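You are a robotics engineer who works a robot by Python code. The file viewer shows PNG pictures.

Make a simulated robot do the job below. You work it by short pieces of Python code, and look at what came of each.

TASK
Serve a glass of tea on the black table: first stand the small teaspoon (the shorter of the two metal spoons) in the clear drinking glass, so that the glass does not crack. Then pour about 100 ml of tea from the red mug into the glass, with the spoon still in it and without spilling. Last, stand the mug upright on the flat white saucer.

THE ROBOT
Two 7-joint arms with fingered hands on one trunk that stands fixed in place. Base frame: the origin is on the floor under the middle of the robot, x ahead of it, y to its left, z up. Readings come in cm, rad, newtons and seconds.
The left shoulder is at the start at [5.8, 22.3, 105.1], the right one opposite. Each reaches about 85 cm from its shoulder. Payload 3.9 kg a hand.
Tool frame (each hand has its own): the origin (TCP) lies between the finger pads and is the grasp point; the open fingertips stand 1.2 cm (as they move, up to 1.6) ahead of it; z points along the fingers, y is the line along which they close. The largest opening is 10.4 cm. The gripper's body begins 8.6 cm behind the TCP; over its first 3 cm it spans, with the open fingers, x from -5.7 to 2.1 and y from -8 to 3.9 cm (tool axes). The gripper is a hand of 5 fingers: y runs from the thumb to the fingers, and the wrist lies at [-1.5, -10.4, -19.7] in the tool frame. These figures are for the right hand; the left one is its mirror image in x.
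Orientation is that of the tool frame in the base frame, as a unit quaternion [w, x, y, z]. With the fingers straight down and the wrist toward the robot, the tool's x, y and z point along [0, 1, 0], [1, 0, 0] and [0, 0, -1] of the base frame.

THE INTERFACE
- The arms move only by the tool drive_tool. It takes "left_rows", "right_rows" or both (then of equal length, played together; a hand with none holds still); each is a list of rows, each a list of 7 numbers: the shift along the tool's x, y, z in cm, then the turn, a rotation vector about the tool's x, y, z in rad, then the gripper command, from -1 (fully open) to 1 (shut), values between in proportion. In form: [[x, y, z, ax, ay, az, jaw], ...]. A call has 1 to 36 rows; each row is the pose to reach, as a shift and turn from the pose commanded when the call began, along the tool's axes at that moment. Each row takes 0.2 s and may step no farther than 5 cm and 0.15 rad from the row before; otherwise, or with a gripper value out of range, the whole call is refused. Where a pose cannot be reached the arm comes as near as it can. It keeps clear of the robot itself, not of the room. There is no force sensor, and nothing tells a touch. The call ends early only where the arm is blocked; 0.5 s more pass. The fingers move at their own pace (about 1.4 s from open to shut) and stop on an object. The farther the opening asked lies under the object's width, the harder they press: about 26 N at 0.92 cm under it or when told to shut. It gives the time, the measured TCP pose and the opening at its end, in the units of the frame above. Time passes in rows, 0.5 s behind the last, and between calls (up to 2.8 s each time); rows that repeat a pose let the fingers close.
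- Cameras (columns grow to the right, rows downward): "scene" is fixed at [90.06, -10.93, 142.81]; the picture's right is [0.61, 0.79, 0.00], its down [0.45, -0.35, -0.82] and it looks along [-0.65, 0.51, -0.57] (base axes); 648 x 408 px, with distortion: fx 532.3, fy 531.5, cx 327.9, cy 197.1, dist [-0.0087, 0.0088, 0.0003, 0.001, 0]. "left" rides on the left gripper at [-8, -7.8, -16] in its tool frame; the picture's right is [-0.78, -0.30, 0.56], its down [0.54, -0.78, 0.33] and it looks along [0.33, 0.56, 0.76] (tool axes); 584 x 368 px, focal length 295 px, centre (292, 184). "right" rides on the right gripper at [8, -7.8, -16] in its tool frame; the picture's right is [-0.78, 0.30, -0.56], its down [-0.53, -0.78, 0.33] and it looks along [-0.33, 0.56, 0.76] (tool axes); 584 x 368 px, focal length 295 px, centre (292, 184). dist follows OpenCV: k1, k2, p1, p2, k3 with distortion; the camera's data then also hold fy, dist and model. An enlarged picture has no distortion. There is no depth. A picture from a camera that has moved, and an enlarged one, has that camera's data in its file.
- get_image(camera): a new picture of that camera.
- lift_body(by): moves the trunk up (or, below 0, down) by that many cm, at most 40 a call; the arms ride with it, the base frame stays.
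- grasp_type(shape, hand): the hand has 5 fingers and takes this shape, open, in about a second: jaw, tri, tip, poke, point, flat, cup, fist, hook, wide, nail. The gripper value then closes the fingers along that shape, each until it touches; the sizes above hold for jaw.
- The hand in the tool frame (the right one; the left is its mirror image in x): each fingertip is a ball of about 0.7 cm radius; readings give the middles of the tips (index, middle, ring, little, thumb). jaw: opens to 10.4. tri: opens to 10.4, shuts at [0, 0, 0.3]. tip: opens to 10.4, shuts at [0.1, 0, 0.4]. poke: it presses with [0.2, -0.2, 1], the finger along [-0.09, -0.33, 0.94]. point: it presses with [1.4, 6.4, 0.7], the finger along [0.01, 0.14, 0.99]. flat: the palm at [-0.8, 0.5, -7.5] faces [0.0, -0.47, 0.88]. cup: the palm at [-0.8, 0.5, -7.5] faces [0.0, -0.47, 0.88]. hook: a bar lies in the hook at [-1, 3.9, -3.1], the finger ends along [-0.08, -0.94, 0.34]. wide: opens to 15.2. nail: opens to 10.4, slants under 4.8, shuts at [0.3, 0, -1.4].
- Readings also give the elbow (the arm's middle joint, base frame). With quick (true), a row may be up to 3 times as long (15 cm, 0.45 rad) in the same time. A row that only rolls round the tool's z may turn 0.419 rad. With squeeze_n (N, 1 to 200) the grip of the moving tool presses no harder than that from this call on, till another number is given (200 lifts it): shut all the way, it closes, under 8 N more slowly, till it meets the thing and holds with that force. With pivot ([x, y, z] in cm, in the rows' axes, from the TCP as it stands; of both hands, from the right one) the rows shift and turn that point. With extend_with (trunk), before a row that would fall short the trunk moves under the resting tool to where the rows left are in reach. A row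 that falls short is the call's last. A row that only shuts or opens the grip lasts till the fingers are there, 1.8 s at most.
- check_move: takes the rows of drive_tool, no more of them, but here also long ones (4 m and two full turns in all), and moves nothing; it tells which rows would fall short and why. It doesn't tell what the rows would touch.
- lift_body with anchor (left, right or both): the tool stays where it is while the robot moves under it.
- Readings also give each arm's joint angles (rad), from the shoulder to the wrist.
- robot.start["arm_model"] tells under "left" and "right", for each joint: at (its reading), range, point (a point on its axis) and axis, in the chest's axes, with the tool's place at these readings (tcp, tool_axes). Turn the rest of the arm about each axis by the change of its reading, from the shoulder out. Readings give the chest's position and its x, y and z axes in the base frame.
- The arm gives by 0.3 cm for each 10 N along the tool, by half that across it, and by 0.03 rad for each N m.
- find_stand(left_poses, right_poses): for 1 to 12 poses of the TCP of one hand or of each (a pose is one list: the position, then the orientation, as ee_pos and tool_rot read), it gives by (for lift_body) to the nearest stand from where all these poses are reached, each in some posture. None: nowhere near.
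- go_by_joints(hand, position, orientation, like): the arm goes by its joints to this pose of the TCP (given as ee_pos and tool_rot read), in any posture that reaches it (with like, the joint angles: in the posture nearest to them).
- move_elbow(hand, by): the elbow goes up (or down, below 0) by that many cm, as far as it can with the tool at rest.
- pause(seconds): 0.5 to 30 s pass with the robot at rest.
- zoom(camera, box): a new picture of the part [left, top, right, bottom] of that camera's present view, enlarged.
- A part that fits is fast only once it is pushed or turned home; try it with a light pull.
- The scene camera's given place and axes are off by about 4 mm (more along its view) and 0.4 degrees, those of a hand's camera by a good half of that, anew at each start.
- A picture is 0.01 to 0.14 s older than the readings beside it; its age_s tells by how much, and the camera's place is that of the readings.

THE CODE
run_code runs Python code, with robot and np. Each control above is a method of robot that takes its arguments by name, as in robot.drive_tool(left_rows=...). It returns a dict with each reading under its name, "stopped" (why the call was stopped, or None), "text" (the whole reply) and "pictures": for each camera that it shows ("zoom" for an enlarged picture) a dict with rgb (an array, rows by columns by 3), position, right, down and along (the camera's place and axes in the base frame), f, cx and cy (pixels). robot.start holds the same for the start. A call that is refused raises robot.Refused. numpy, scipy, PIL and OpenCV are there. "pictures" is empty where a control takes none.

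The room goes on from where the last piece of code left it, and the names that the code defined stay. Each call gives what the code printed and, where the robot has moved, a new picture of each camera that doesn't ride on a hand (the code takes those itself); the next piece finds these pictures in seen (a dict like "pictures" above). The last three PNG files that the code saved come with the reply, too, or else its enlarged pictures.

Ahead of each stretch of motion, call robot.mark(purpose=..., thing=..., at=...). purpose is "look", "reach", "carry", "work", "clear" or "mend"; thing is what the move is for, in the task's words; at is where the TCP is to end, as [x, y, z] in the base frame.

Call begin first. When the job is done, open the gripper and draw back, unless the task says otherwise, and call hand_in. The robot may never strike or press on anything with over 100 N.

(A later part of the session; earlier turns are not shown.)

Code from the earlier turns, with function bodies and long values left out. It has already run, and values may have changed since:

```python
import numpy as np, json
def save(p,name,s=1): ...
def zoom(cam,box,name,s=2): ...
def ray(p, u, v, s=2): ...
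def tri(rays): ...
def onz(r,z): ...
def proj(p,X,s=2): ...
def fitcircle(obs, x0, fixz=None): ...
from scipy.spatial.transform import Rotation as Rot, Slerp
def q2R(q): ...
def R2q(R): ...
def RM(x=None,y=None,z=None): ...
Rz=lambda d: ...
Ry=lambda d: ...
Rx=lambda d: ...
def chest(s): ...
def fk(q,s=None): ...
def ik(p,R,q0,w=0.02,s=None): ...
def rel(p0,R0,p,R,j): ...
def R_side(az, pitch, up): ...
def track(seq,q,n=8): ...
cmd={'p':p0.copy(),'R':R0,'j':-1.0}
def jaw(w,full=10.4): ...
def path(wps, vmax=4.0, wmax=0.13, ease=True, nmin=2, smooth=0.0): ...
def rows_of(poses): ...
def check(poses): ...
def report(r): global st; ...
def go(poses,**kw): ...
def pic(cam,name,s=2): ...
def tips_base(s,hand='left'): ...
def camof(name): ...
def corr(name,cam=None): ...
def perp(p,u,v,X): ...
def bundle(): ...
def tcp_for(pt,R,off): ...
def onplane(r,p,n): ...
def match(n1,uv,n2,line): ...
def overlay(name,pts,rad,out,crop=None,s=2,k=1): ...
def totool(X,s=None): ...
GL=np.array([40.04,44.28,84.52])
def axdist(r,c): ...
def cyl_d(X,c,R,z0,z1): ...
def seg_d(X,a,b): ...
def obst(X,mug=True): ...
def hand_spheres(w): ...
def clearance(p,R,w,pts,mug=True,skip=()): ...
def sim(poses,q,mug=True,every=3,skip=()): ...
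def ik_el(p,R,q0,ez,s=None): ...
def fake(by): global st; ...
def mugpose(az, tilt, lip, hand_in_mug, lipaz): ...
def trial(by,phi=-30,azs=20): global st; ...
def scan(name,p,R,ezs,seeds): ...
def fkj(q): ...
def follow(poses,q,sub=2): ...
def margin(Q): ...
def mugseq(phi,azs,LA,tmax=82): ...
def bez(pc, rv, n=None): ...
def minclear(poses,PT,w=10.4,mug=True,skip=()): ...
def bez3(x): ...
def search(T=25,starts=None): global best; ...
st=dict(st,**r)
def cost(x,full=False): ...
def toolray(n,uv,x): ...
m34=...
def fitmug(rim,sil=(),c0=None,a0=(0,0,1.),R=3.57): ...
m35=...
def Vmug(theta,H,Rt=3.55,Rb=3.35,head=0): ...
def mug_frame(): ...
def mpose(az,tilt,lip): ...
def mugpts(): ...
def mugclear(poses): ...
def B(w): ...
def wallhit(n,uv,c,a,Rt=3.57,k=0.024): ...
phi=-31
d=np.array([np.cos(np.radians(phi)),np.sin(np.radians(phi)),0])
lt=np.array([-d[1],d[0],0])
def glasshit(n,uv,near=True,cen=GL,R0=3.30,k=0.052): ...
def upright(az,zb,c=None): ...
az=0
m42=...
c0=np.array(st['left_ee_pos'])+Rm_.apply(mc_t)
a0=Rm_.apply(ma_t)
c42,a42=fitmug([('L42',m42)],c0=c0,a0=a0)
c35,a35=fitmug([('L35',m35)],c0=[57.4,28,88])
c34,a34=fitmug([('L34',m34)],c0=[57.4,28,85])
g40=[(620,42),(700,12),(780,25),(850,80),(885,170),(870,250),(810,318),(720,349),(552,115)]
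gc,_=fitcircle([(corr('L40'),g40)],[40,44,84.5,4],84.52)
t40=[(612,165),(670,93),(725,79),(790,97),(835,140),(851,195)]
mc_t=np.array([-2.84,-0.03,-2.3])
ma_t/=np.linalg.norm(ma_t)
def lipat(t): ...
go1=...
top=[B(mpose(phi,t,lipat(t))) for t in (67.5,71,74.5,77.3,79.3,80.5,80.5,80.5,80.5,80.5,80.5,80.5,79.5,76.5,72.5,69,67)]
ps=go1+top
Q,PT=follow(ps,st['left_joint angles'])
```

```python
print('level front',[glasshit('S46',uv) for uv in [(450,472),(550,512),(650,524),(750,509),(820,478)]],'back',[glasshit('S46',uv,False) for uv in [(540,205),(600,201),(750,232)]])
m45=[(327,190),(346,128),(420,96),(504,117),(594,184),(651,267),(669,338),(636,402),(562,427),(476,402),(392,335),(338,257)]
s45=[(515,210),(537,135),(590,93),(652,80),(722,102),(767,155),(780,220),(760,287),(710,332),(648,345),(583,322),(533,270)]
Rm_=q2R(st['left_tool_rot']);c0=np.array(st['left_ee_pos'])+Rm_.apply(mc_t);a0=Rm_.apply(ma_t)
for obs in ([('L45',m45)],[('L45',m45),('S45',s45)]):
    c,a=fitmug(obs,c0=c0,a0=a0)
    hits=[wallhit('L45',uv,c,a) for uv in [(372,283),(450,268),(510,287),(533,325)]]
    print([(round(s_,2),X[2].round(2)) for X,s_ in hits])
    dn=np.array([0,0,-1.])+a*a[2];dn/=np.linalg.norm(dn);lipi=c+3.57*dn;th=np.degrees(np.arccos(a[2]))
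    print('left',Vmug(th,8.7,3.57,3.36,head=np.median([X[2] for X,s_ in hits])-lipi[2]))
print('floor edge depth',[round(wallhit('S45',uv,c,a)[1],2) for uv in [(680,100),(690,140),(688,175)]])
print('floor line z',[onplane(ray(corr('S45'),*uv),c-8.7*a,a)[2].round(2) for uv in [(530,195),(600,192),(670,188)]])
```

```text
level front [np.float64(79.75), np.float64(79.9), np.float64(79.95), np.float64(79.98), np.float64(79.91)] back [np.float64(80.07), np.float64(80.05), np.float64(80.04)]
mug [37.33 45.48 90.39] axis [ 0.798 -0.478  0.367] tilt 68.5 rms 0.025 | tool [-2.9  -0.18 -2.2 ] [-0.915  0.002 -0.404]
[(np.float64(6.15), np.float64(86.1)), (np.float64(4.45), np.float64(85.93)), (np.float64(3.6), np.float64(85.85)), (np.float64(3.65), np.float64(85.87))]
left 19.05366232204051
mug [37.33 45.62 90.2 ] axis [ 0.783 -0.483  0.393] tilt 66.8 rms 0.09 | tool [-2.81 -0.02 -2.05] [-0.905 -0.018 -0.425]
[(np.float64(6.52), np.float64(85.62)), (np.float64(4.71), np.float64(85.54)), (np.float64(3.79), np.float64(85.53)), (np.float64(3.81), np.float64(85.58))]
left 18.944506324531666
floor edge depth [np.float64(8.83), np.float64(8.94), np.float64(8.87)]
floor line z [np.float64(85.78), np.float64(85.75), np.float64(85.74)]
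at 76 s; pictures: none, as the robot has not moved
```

```python
mc_t=np.array([-2.85,-0.03,-2.27]);ma_t=np.array([-0.906,-0.004,-0.423]);ma_t/=np.linalg.norm(ma_t)
bias=np.array([0.1,0.08,-0.15])
back=path([B(mpose(phi,53,GL-2.8*d+[0,0,5.8])),B(mpose((phi+az)/2,28,[36,53,92.5])),B(mpose(az,8,[36.3,62,90.6])),B(upright(az,77.6))],vmax=2.0,wmax=0.085,smooth=2)
Q,PT=follow(back,st['left_joint angles']);print(margin(Q),PT[-1,3],mugclear(back),minclear(back,PT,7.6,False))
robot.mark(purpose='carry',thing='red mug',at=upright(az,76.2)[0].tolist())
r=go(back)
zoom('left',[215,130,465,368],'L47');zoom('scene',[385,140,495,240],'S47')
```

```text
[0.62 0.83 1.55 0.39 1.61 0.48 1.68] [-6.891 37.513 86.942] {'glass': (1.17, 0), 'spoon': (2.72, 0), 'plant': (19.04, 0), 'wall': (9.49, 18), 'saucer': (0.17, 18), 'table': (2.07, 18)} {'glass': (2.3, 'idx', 0), 'spoon': (3.7, 'idx', 0), 'plant': (18.9, 'idxPIP', 0), 'wall': (6.0, 'ringPIP', 18), 'saucer': (2.0, 'lit', 18), 'table': (3.9, 'lit', 18)}
t 79.8 stopped None pos [33.6  64.2  83.58] err [-0.21 -0.15  0.25] roterr [ 0.002  0.005 -0.001] open 7.66
 q [-0.307, 0.417, 0.984, 1.665, 1.227, -0.698, 0.579] elbow [-6.5, 37.05, 86.77] chest [-1.06, 0.22, 114.5]
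 tips [[-0.49, 4.94, 0.54], [1.11, 4.06, 0.45], [2.82, 4.3, 0.02], [4.14, 4.39, -1.31], [0.11, -4.21, 0.32]]
L47 (368, 584, 3) {'position': array([20.73, 60.37, 97.66]), 'right': array([ 0.703, -0.537,  0.467]), 'down': array([-0.171, -0.764, -0.622]), 'along': array([ 0.691,  0.358, -0.628]), 'f': 456.6, 'cx': 217.8, 'cy': 83.5, 'age_s': 0.056}
S47 (411, 648, 3) {'position': array([ 90.06, -10.93, 142.81]), 'right': array([0.614, 0.79 , 0.   ]), 'down': array([ 0.447, -0.348, -0.824]), 'along': array([-0.651,  0.506, -0.567]), 'f': 2180.7, 'cx': -135.3, 'cy': 234.5, 'age_s': 0.04}
at 80 s; pictures: scene, L47.png, S47.png
```

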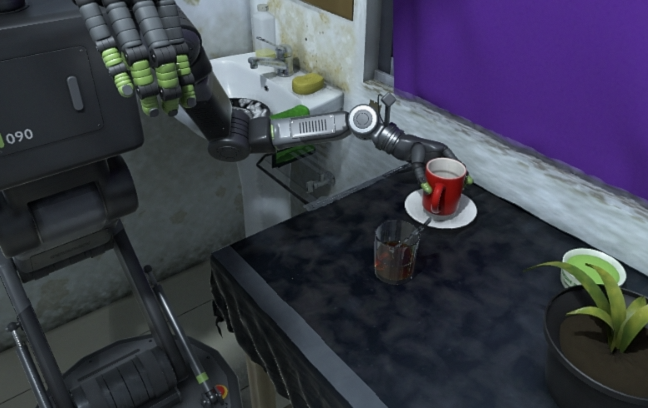

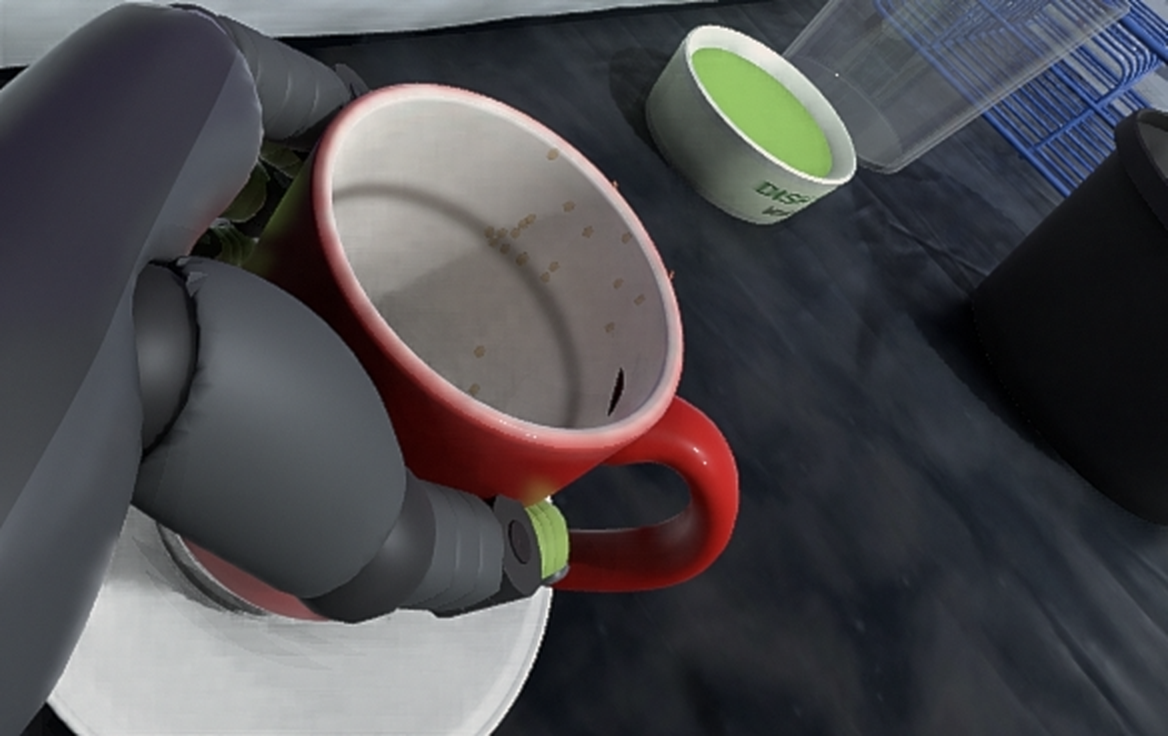

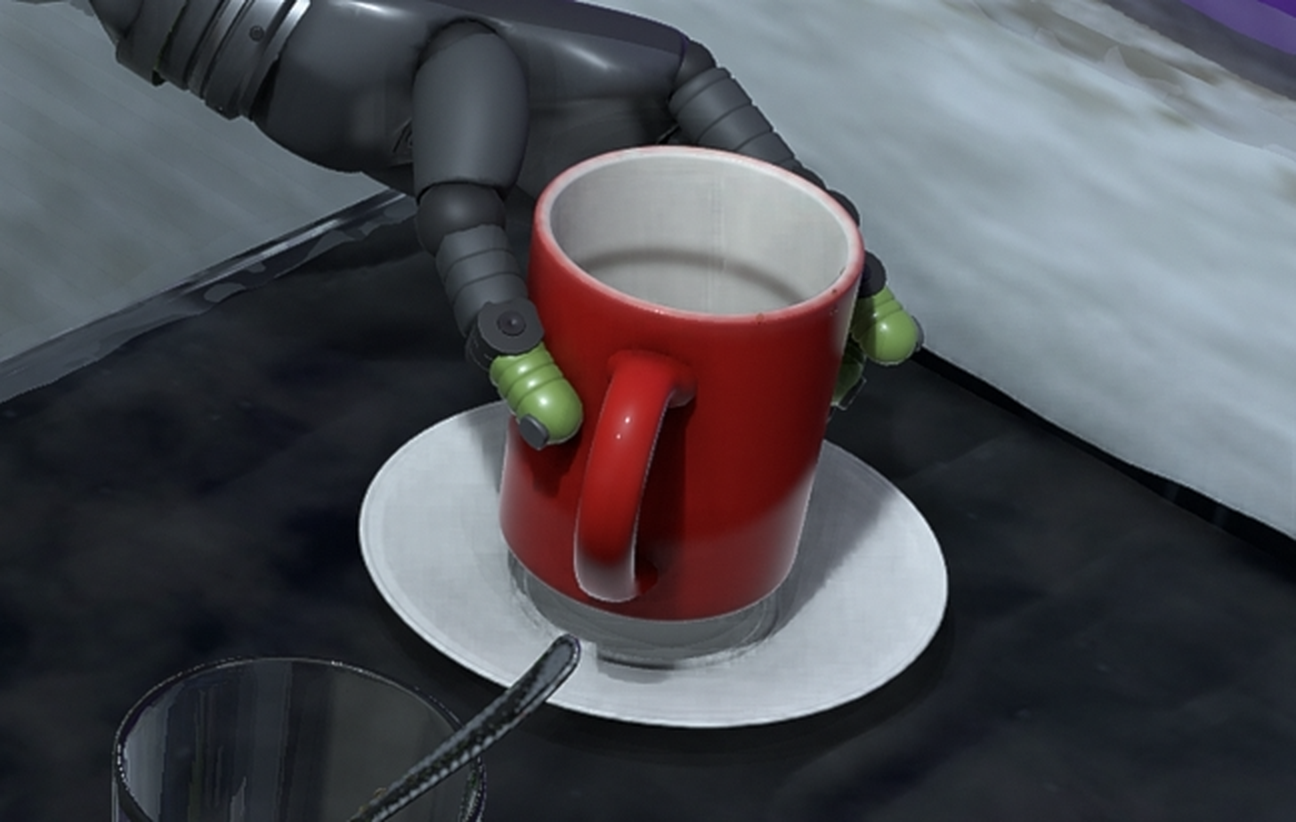

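```python
m47=[(333,190),(352,128),(424,97),(506,118),(596,186),(652,270),(669,342),(636,405),(565,430),(480,404),(397,337),(344,258)]
s47=[(550,215),(585,172),(672,154),(760,171),(826,212),(849,255),(815,298),(730,314),(630,297),(572,256)]
Rm_=q2R(st['left_tool_rot']);c0=np.array(st['left_ee_pos'])+Rm_.apply(mc_t);a0=Rm_.apply(ma_t)
c,a=fitmug([('L47',m47)],c0=c0,a0=a0)
c,a=fitmug([('L47',m47),('S47',s47)],[('S47',[(500,515),(509,430),(533,230),(797,555),(822,450)])],c0=c0,a0=a0)
bc=c-9.42*a;print('bottom centre',bc,bc-[32.9,64.52,76.2])
```

```text
mug [32.82 64.47 87.1 ] axis [ 0.029 -0.016  0.999] tilt 1.9 rms 0.024 | tool [-2.83  0.   -2.25] [-0.917 -0.01  -0.398]
mug [32.93 64.5  87.  ] axis [ 0.028 -0.011  1.   ] tilt 1.7 rms 0.035 | tool [-2.77  0.07 -2.13] [-0.916 -0.005 -0.401]
bottom centre [32.665 64.603 77.581] [-0.235  0.083  1.381]
at 80 s; pictures: none, as the robot has not moved
```

```python
dR=Rot.from_rotvec(np.cross(a,[0,0,1.]))
pm=np.array(st['left_ee_pos']);tgt=np.array([32.9,64.53,76.1])
pn=tgt+dR.apply(pm-bc);pg=cmd['p']+(pn-pm);Rg=dR*cmd['R']
sl=Slerp([0,1],Rot.concatenate([cmd['R'],Rg]));p0_=cmd['p'].copy()
ps=[]
for u,v in [(0.4,0.2),(0.8,0.48),(1,0.72),(1,0.9),(1,1)]:
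    p=p0_+(pg-p0_)*[u,u,v];ps.append((p,sl(u),1))
r=go(ps)
zoom('left',[215,130,465,368],'L48');zoom('scene',[385,140,495,240],'S48')
```

```text
t 81.1 stopped None pos [33.63 64.26 82.03] err [-0.25 -0.09  0.16] roterr [-0.003  0.001 -0.003] open 7.69
 q [-0.29, 0.396, 0.976, 1.614, 1.304, -0.67, 0.487] elbow [-6.11, 36.36, 85.96] chest [-1.06, 0.22, 114.5]
 tips [[-0.49, 4.94, 0.54], [1.11, 4.06, 0.45], [2.82, 4.3, 0.02], [4.14, 4.39, -1.31], [0.11, -4.21, 0.32]]
L48 (368, 584, 3) {'position': array([20.4 , 60.56, 95.8 ]), 'right': array([ 0.688, -0.529,  0.496]), 'down': array([-0.151, -0.774, -0.615]), 'along': array([ 0.71 ,  0.348, -0.612]), 'f': 456.6, 'cx': 217.8, 'cy': 83.5, 'age_s': 0.027}
S48 (411, 648, 3) {'position': array([ 90.06, -10.93, 142.81]), 'right': array([0.614, 0.79 , 0.   ]), 'down': array([ 0.447, -0.348, -0.824]), 'along': array([-0.651,  0.506, -0.567]), 'f': 2180.7, 'cx': -135.3, 'cy': 234.5, 'age_s': 0.045}
at 81 s; pictures: scene, L48.png, S48.png
```

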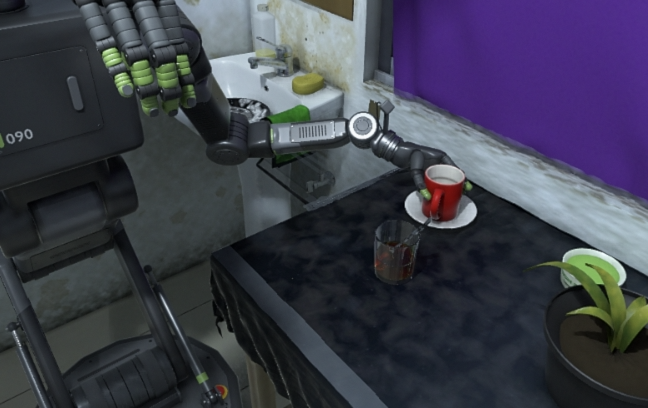

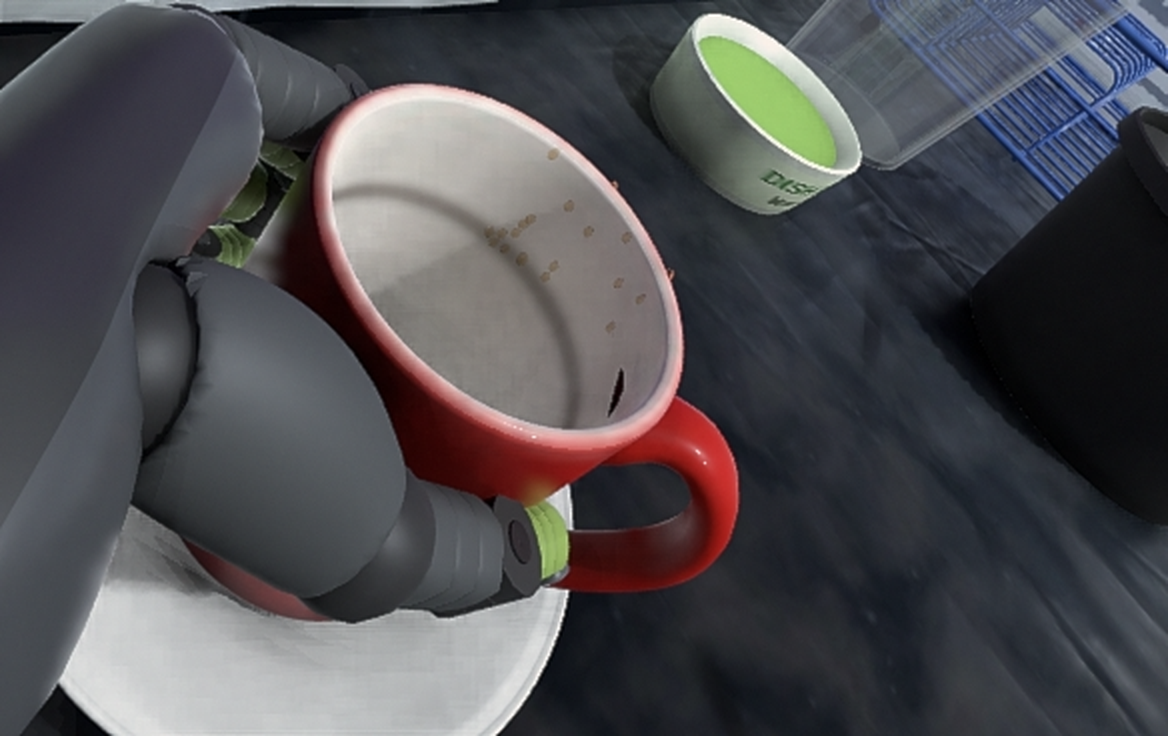

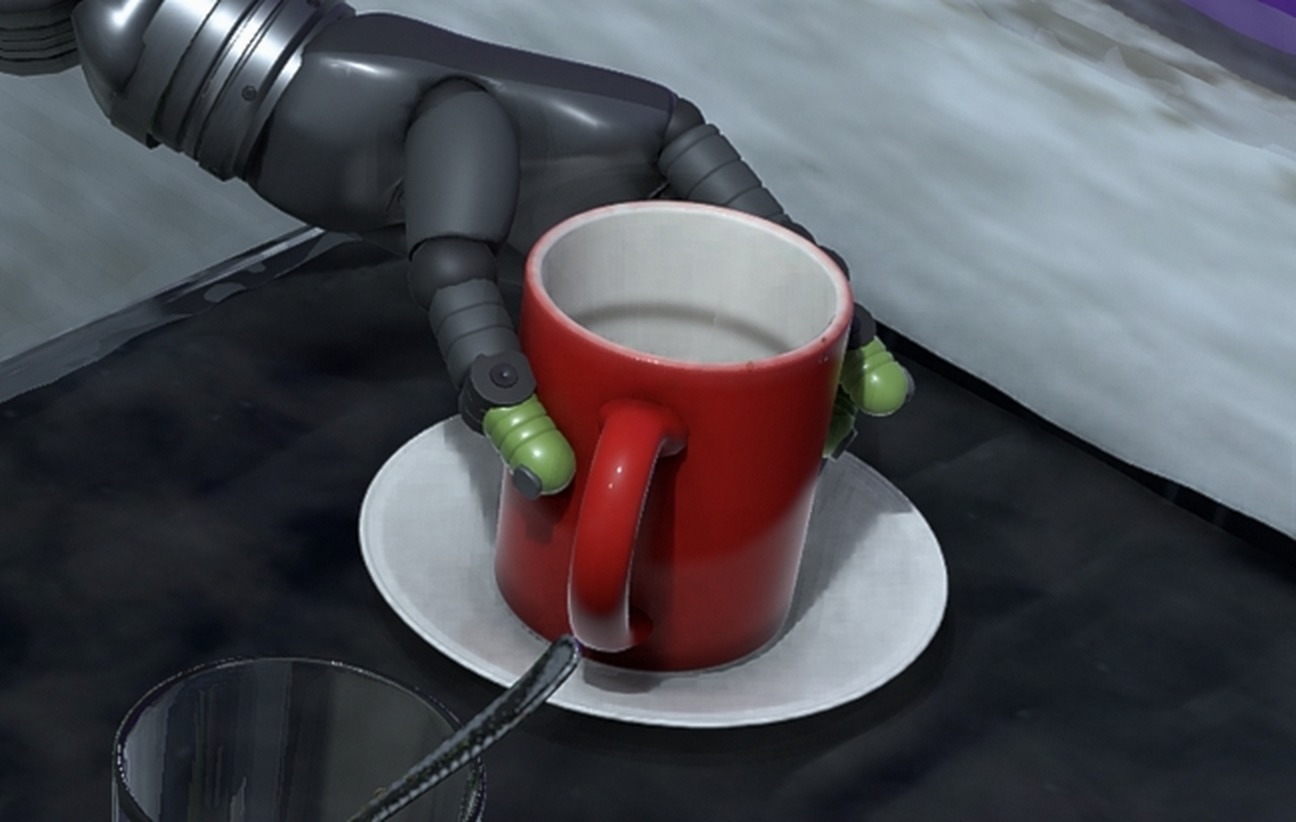

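```python
p=cmd['p'].copy();R=cmd['R']
zh=R.apply([0,0,1]);zh[2]=0;zh/=np.linalg.norm(zh);yh=np.array([-zh[1],zh[0],0]);up=np.array([0,0,1.])
seq=[(0,0,-0.12,1),(0,0,-0.22,1),(0,0.05,-0.22,jaw(8.6)),(0,0.15,-0.22,-1),(0.05,0.28,-0.2,-1),(0.1,0.33,-0.15,-1),(0.2,0.35,-0.1,-1)]
ps=[(p-zh*b_+yh*y_+up*h,R,j) for b_,y_,h,j in seq]
robot.mark(purpose='clear',thing='red mug',at=(p-zh*9+up*11).tolist())
r=go(ps)
zoom('left',[215,130,465,368],'L49');zoom('scene',[385,140,495,240],'S49')
```

```text
t 83.3 stopped None pos [33.75 64.67 81.99] err [-0.05 -0.07  0.22] roterr [-0.001  0.001  0.001] open 9.42
 q [-0.284, 0.407, 0.977, 1.593, 1.319, -0.67, 0.469] elbow [-6.38, 37.28, 86.44] chest [-1.09, 0.18, 114.5]
 tips [[-0.56, 5.78, 0.26], [1.15, 5.94, 0.35], [2.85, 5.89, 0.08], [4.25, 5.67, -1.89], [-0.02, -6.02, 0.15]]
L49 (368, 584, 3) {'position': array([20.33, 60.79, 95.76]), 'right': array([ 0.69 , -0.531,  0.492]), 'down': array([-0.153, -0.771, -0.618]), 'along': array([ 0.708,  0.351, -0.613]), 'f': 456.6, 'cx': 217.8, 'cy': 83.5, 'age_s': 0.053}
S49 (411, 648, 3) {'position': array([ 90.06, -10.93, 142.81]), 'right': array([0.614, 0.79 , 0.   ]), 'down': array([ 0.447, -0.348, -0.824]), 'along': array([-0.651,  0.506, -0.567]), 'f': 2180.7, 'cx': -135.3, 'cy': 234.5, 'age_s': 0.031}
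at 85 s; pictures: scene, L49.png, S49.png
```

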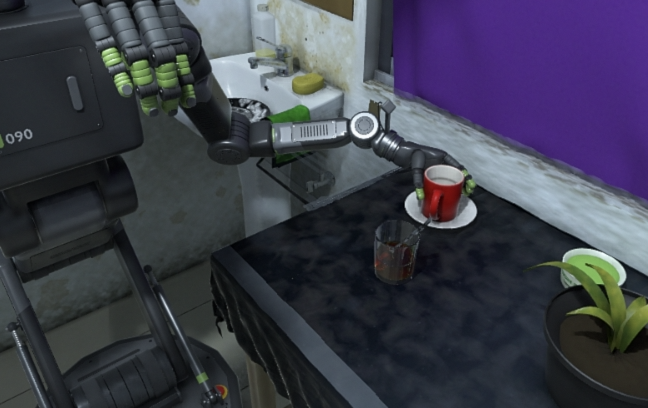

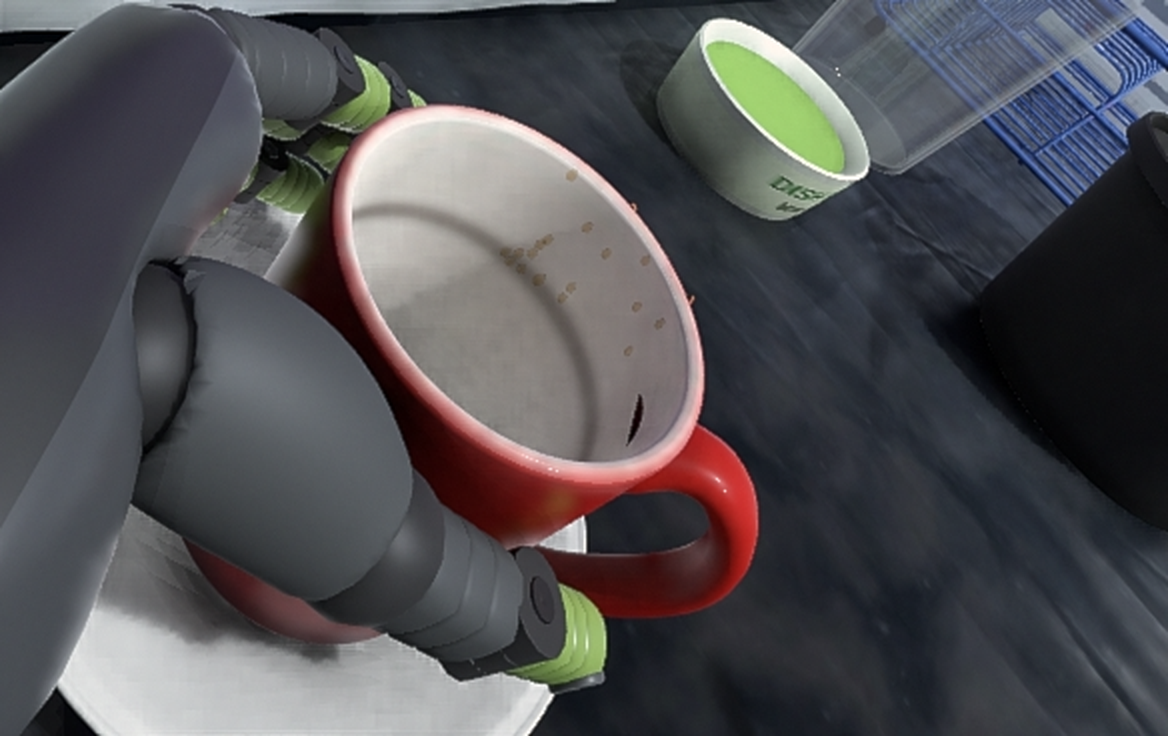

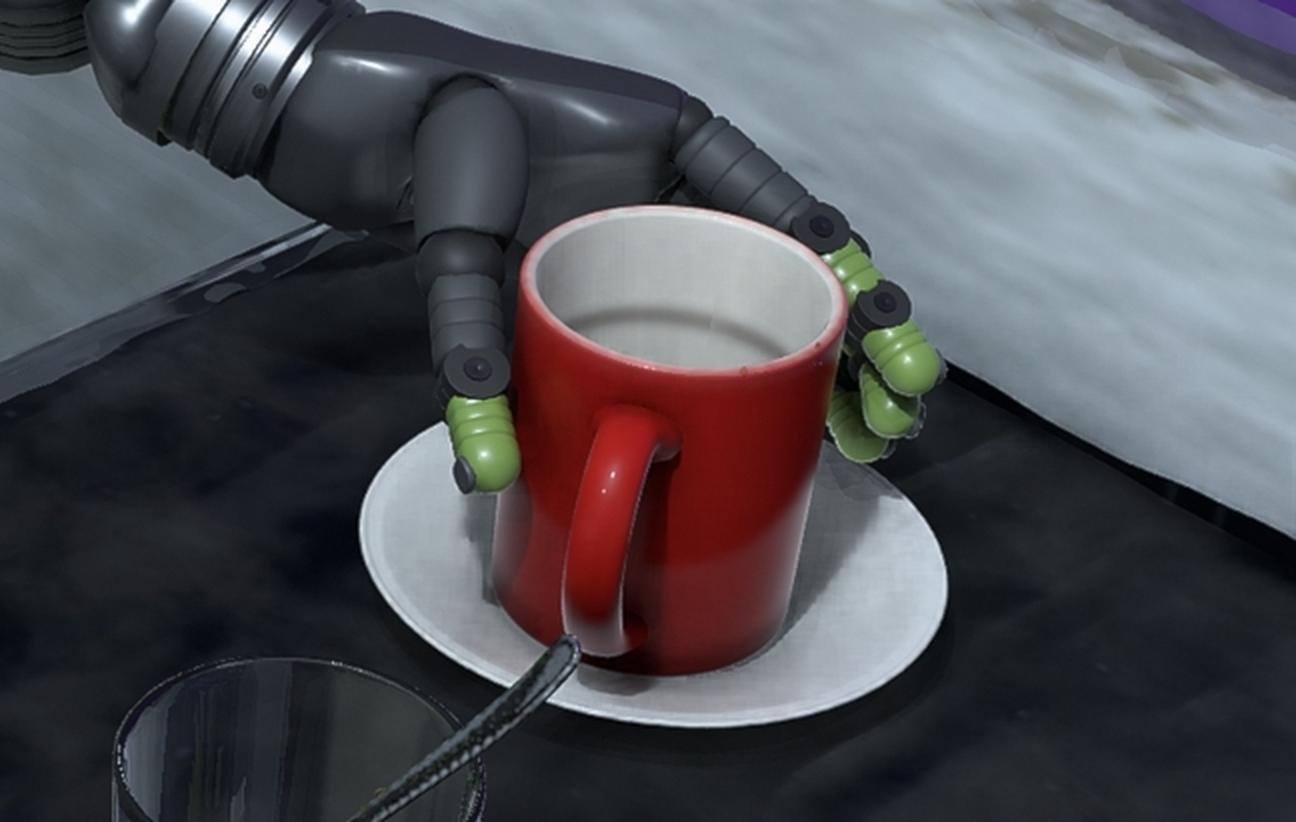

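```python
p=cmd['p'].copy();R=cmd['R']
print(p, zh, yh)
ps=path([(p-zh*3+up*1.2,R,-1),(p-zh*6+up*5,R,-1),(p-zh*9+up*11,R,-1)],vmax=2.5,smooth=1)
Q,PT=follow(ps,st['left_joint angles'])
print(len(ps)); print(margin(Q)); print(minclear(ps,PT,10.4,False)); print(np.round(PT[:,3],1))
print(check(ps))
```

```text
[33.802 64.74  81.773] [ 0.951 -0.31   0.   ] [0.31  0.951 0.   ]
8
[0.64 0.81 1.29 0.78 1.4  1.14 2.4 ]
{'glass': (12.4, 'th', 0), 'spoon': (14.8, 'th', 0), 'plant': (27.2, 'th', 0), 'wall': (2.0, 'ringPIP', 7), 'saucer': (0.6, 'lit', 0), 'table': (2.5, 'lit', 0)}
[[ -6.3  36.9  86.4]
 [ -7.2  37.   86.8]
 [ -8.4  37.2  87.4]
 [ -9.4  37.6  88. ]
 [-10.4  38.1  88.8]
 [-11.2  38.7  89.6]
 [-11.7  39.1  90.2]
 [-11.9  39.3  90.4]]
every row is in reach
left fingertips at the last pose, as now bent (base frame): [[27.3, 72.8, 93.4], [26.9, 73.1, 91.8], [26.0, 73.4, 90.3], [23.6, 73.9, 89.7], [23.4, 61.7, 93.0]]
None
at 87 s; pictures: scene
```

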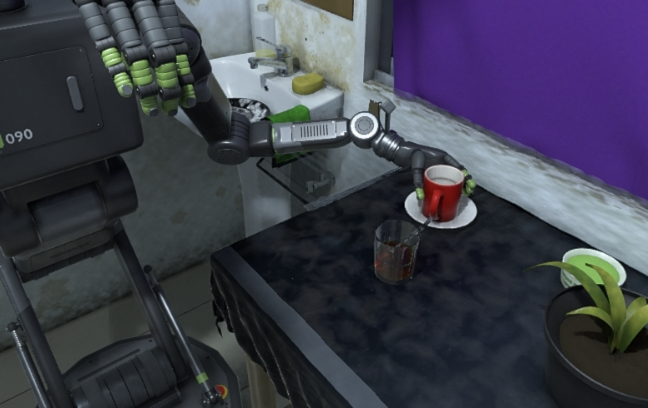

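```python
p=cmd['p'].copy();R=cmd['R']
ps=path([(p-zh*3+up*1.2,R,-1),(p-zh*6+up*5,R,-1),(p-zh*6+np.array([-2.5,-1.5,0])+up*12,R,-1)],vmax=2.5,smooth=1)
Q,PT=follow(ps,st['left_joint angles'])
mc=minclear(ps,PT,10.4,False)
print(len(ps)); print(margin(Q)); print(mc); print(np.round(PT[:,3],1))
if mc['wall'][0]>2 and PT[:,3][:,0].min()>-13:
    robot.mark(purpose='clear',thing='red mug',at=[float(v) for v in ps[-1][0]])
    go(ps)
    zoom('scene',[340,130,520,300],'final.png')
```

```text
9
[0.62 0.81 1.29 0.67 1.44 1.14 2.3 ]
{'glass': (12.4, 'th', 0), 'spoon': (14.7, 'th', 0), 'plant': (27.1, 'th', 0), 'wall': (3.3, 'ringPIP', 3), 'saucer': (0.6, 'lit', 0), 'table': (2.5, 'lit', 0)}
[[ -6.3  36.9  86.4]
 [ -7.1  36.9  86.7]
 [ -8.2  37.2  87.2]
 [ -9.2  37.5  87.8]
 [-10.1  37.7  88.4]
 [-11.1  37.9  89. ]
 [-11.9  38.   89.6]
 [-12.5  38.1  90. ]
 [-12.7  38.2  90.2]]
t 89.9 stopped None pos [25.51 65.07 93.89] err [-0.09 -0.03  0.12] roterr [-0.001  0.001  0.001] open 9.42
 q [-0.546, 0.45, 1.272, 1.866, 1.401, -0.857, 0.719] elbow [-12.99, 38.38, 90.22] chest [-1.21, 0.28, 114.67]
 tips [[-0.56, 5.78, 0.26], [1.15, 5.94, 0.35], [2.85, 5.89, 0.08], [4.25, 5.67, -1.89], [-0.02, -6.02, 0.15]]
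final.png (411, 648, 3) {'position': array([ 90.06, -10.93, 142.81]), 'right': array([0.614, 0.79 , 0.   ]), 'down': array([ 0.447, -0.348, -0.824]), 'along': array([-0.651,  0.506, -0.567]), 'f': 1282.9, 'cx': 77.8, 'cy': 162.1, 'age_s': 0.055}
at 90 s; pictures: scene, final.png.png
```

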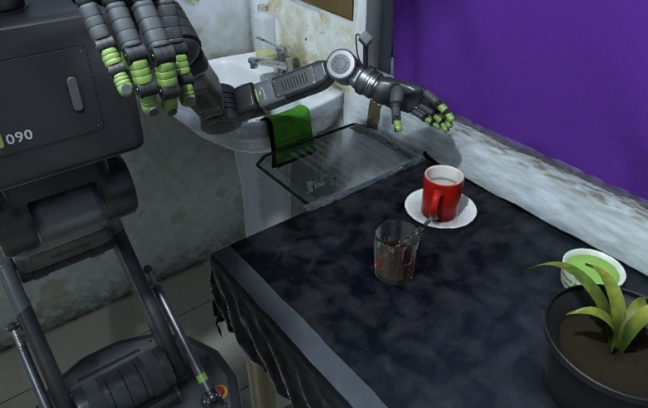

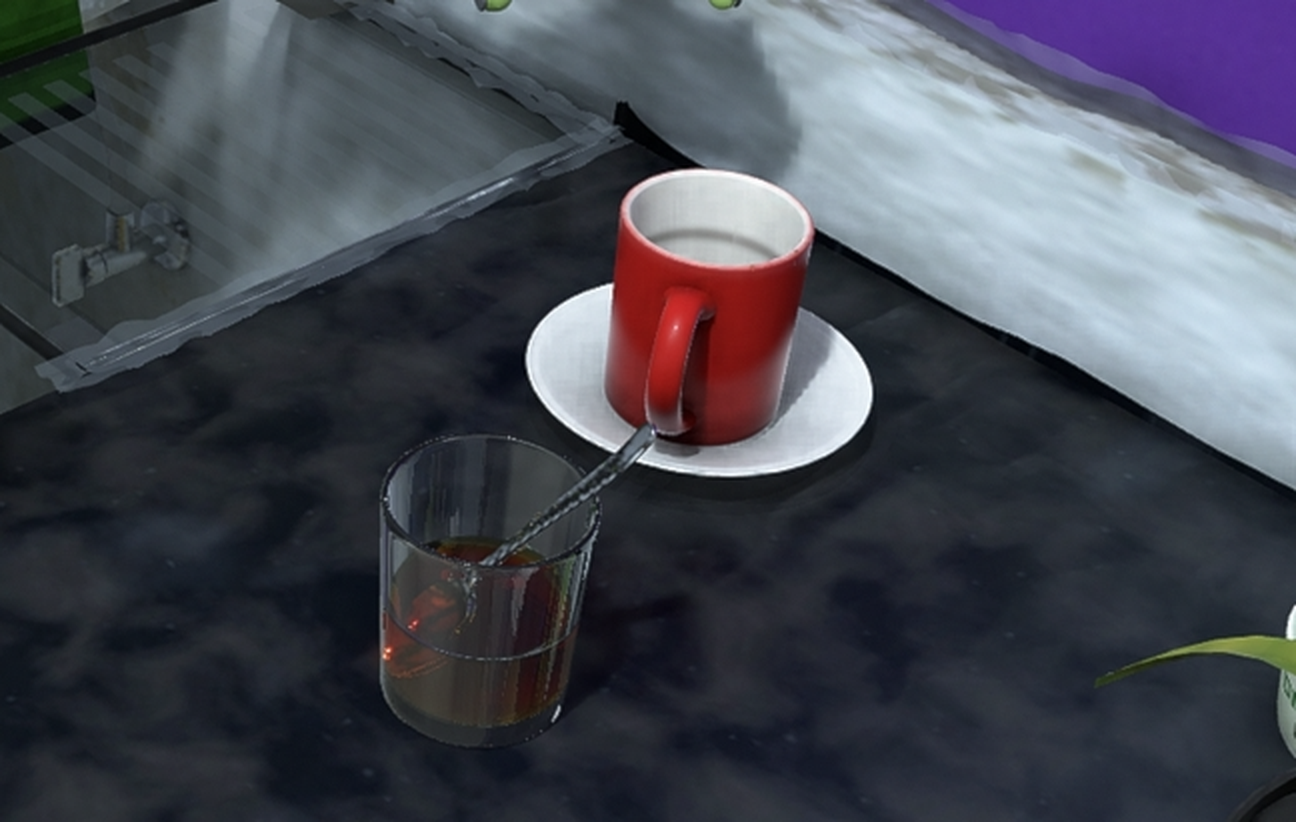

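Request:
hand_in()

```text
Handed in.
```

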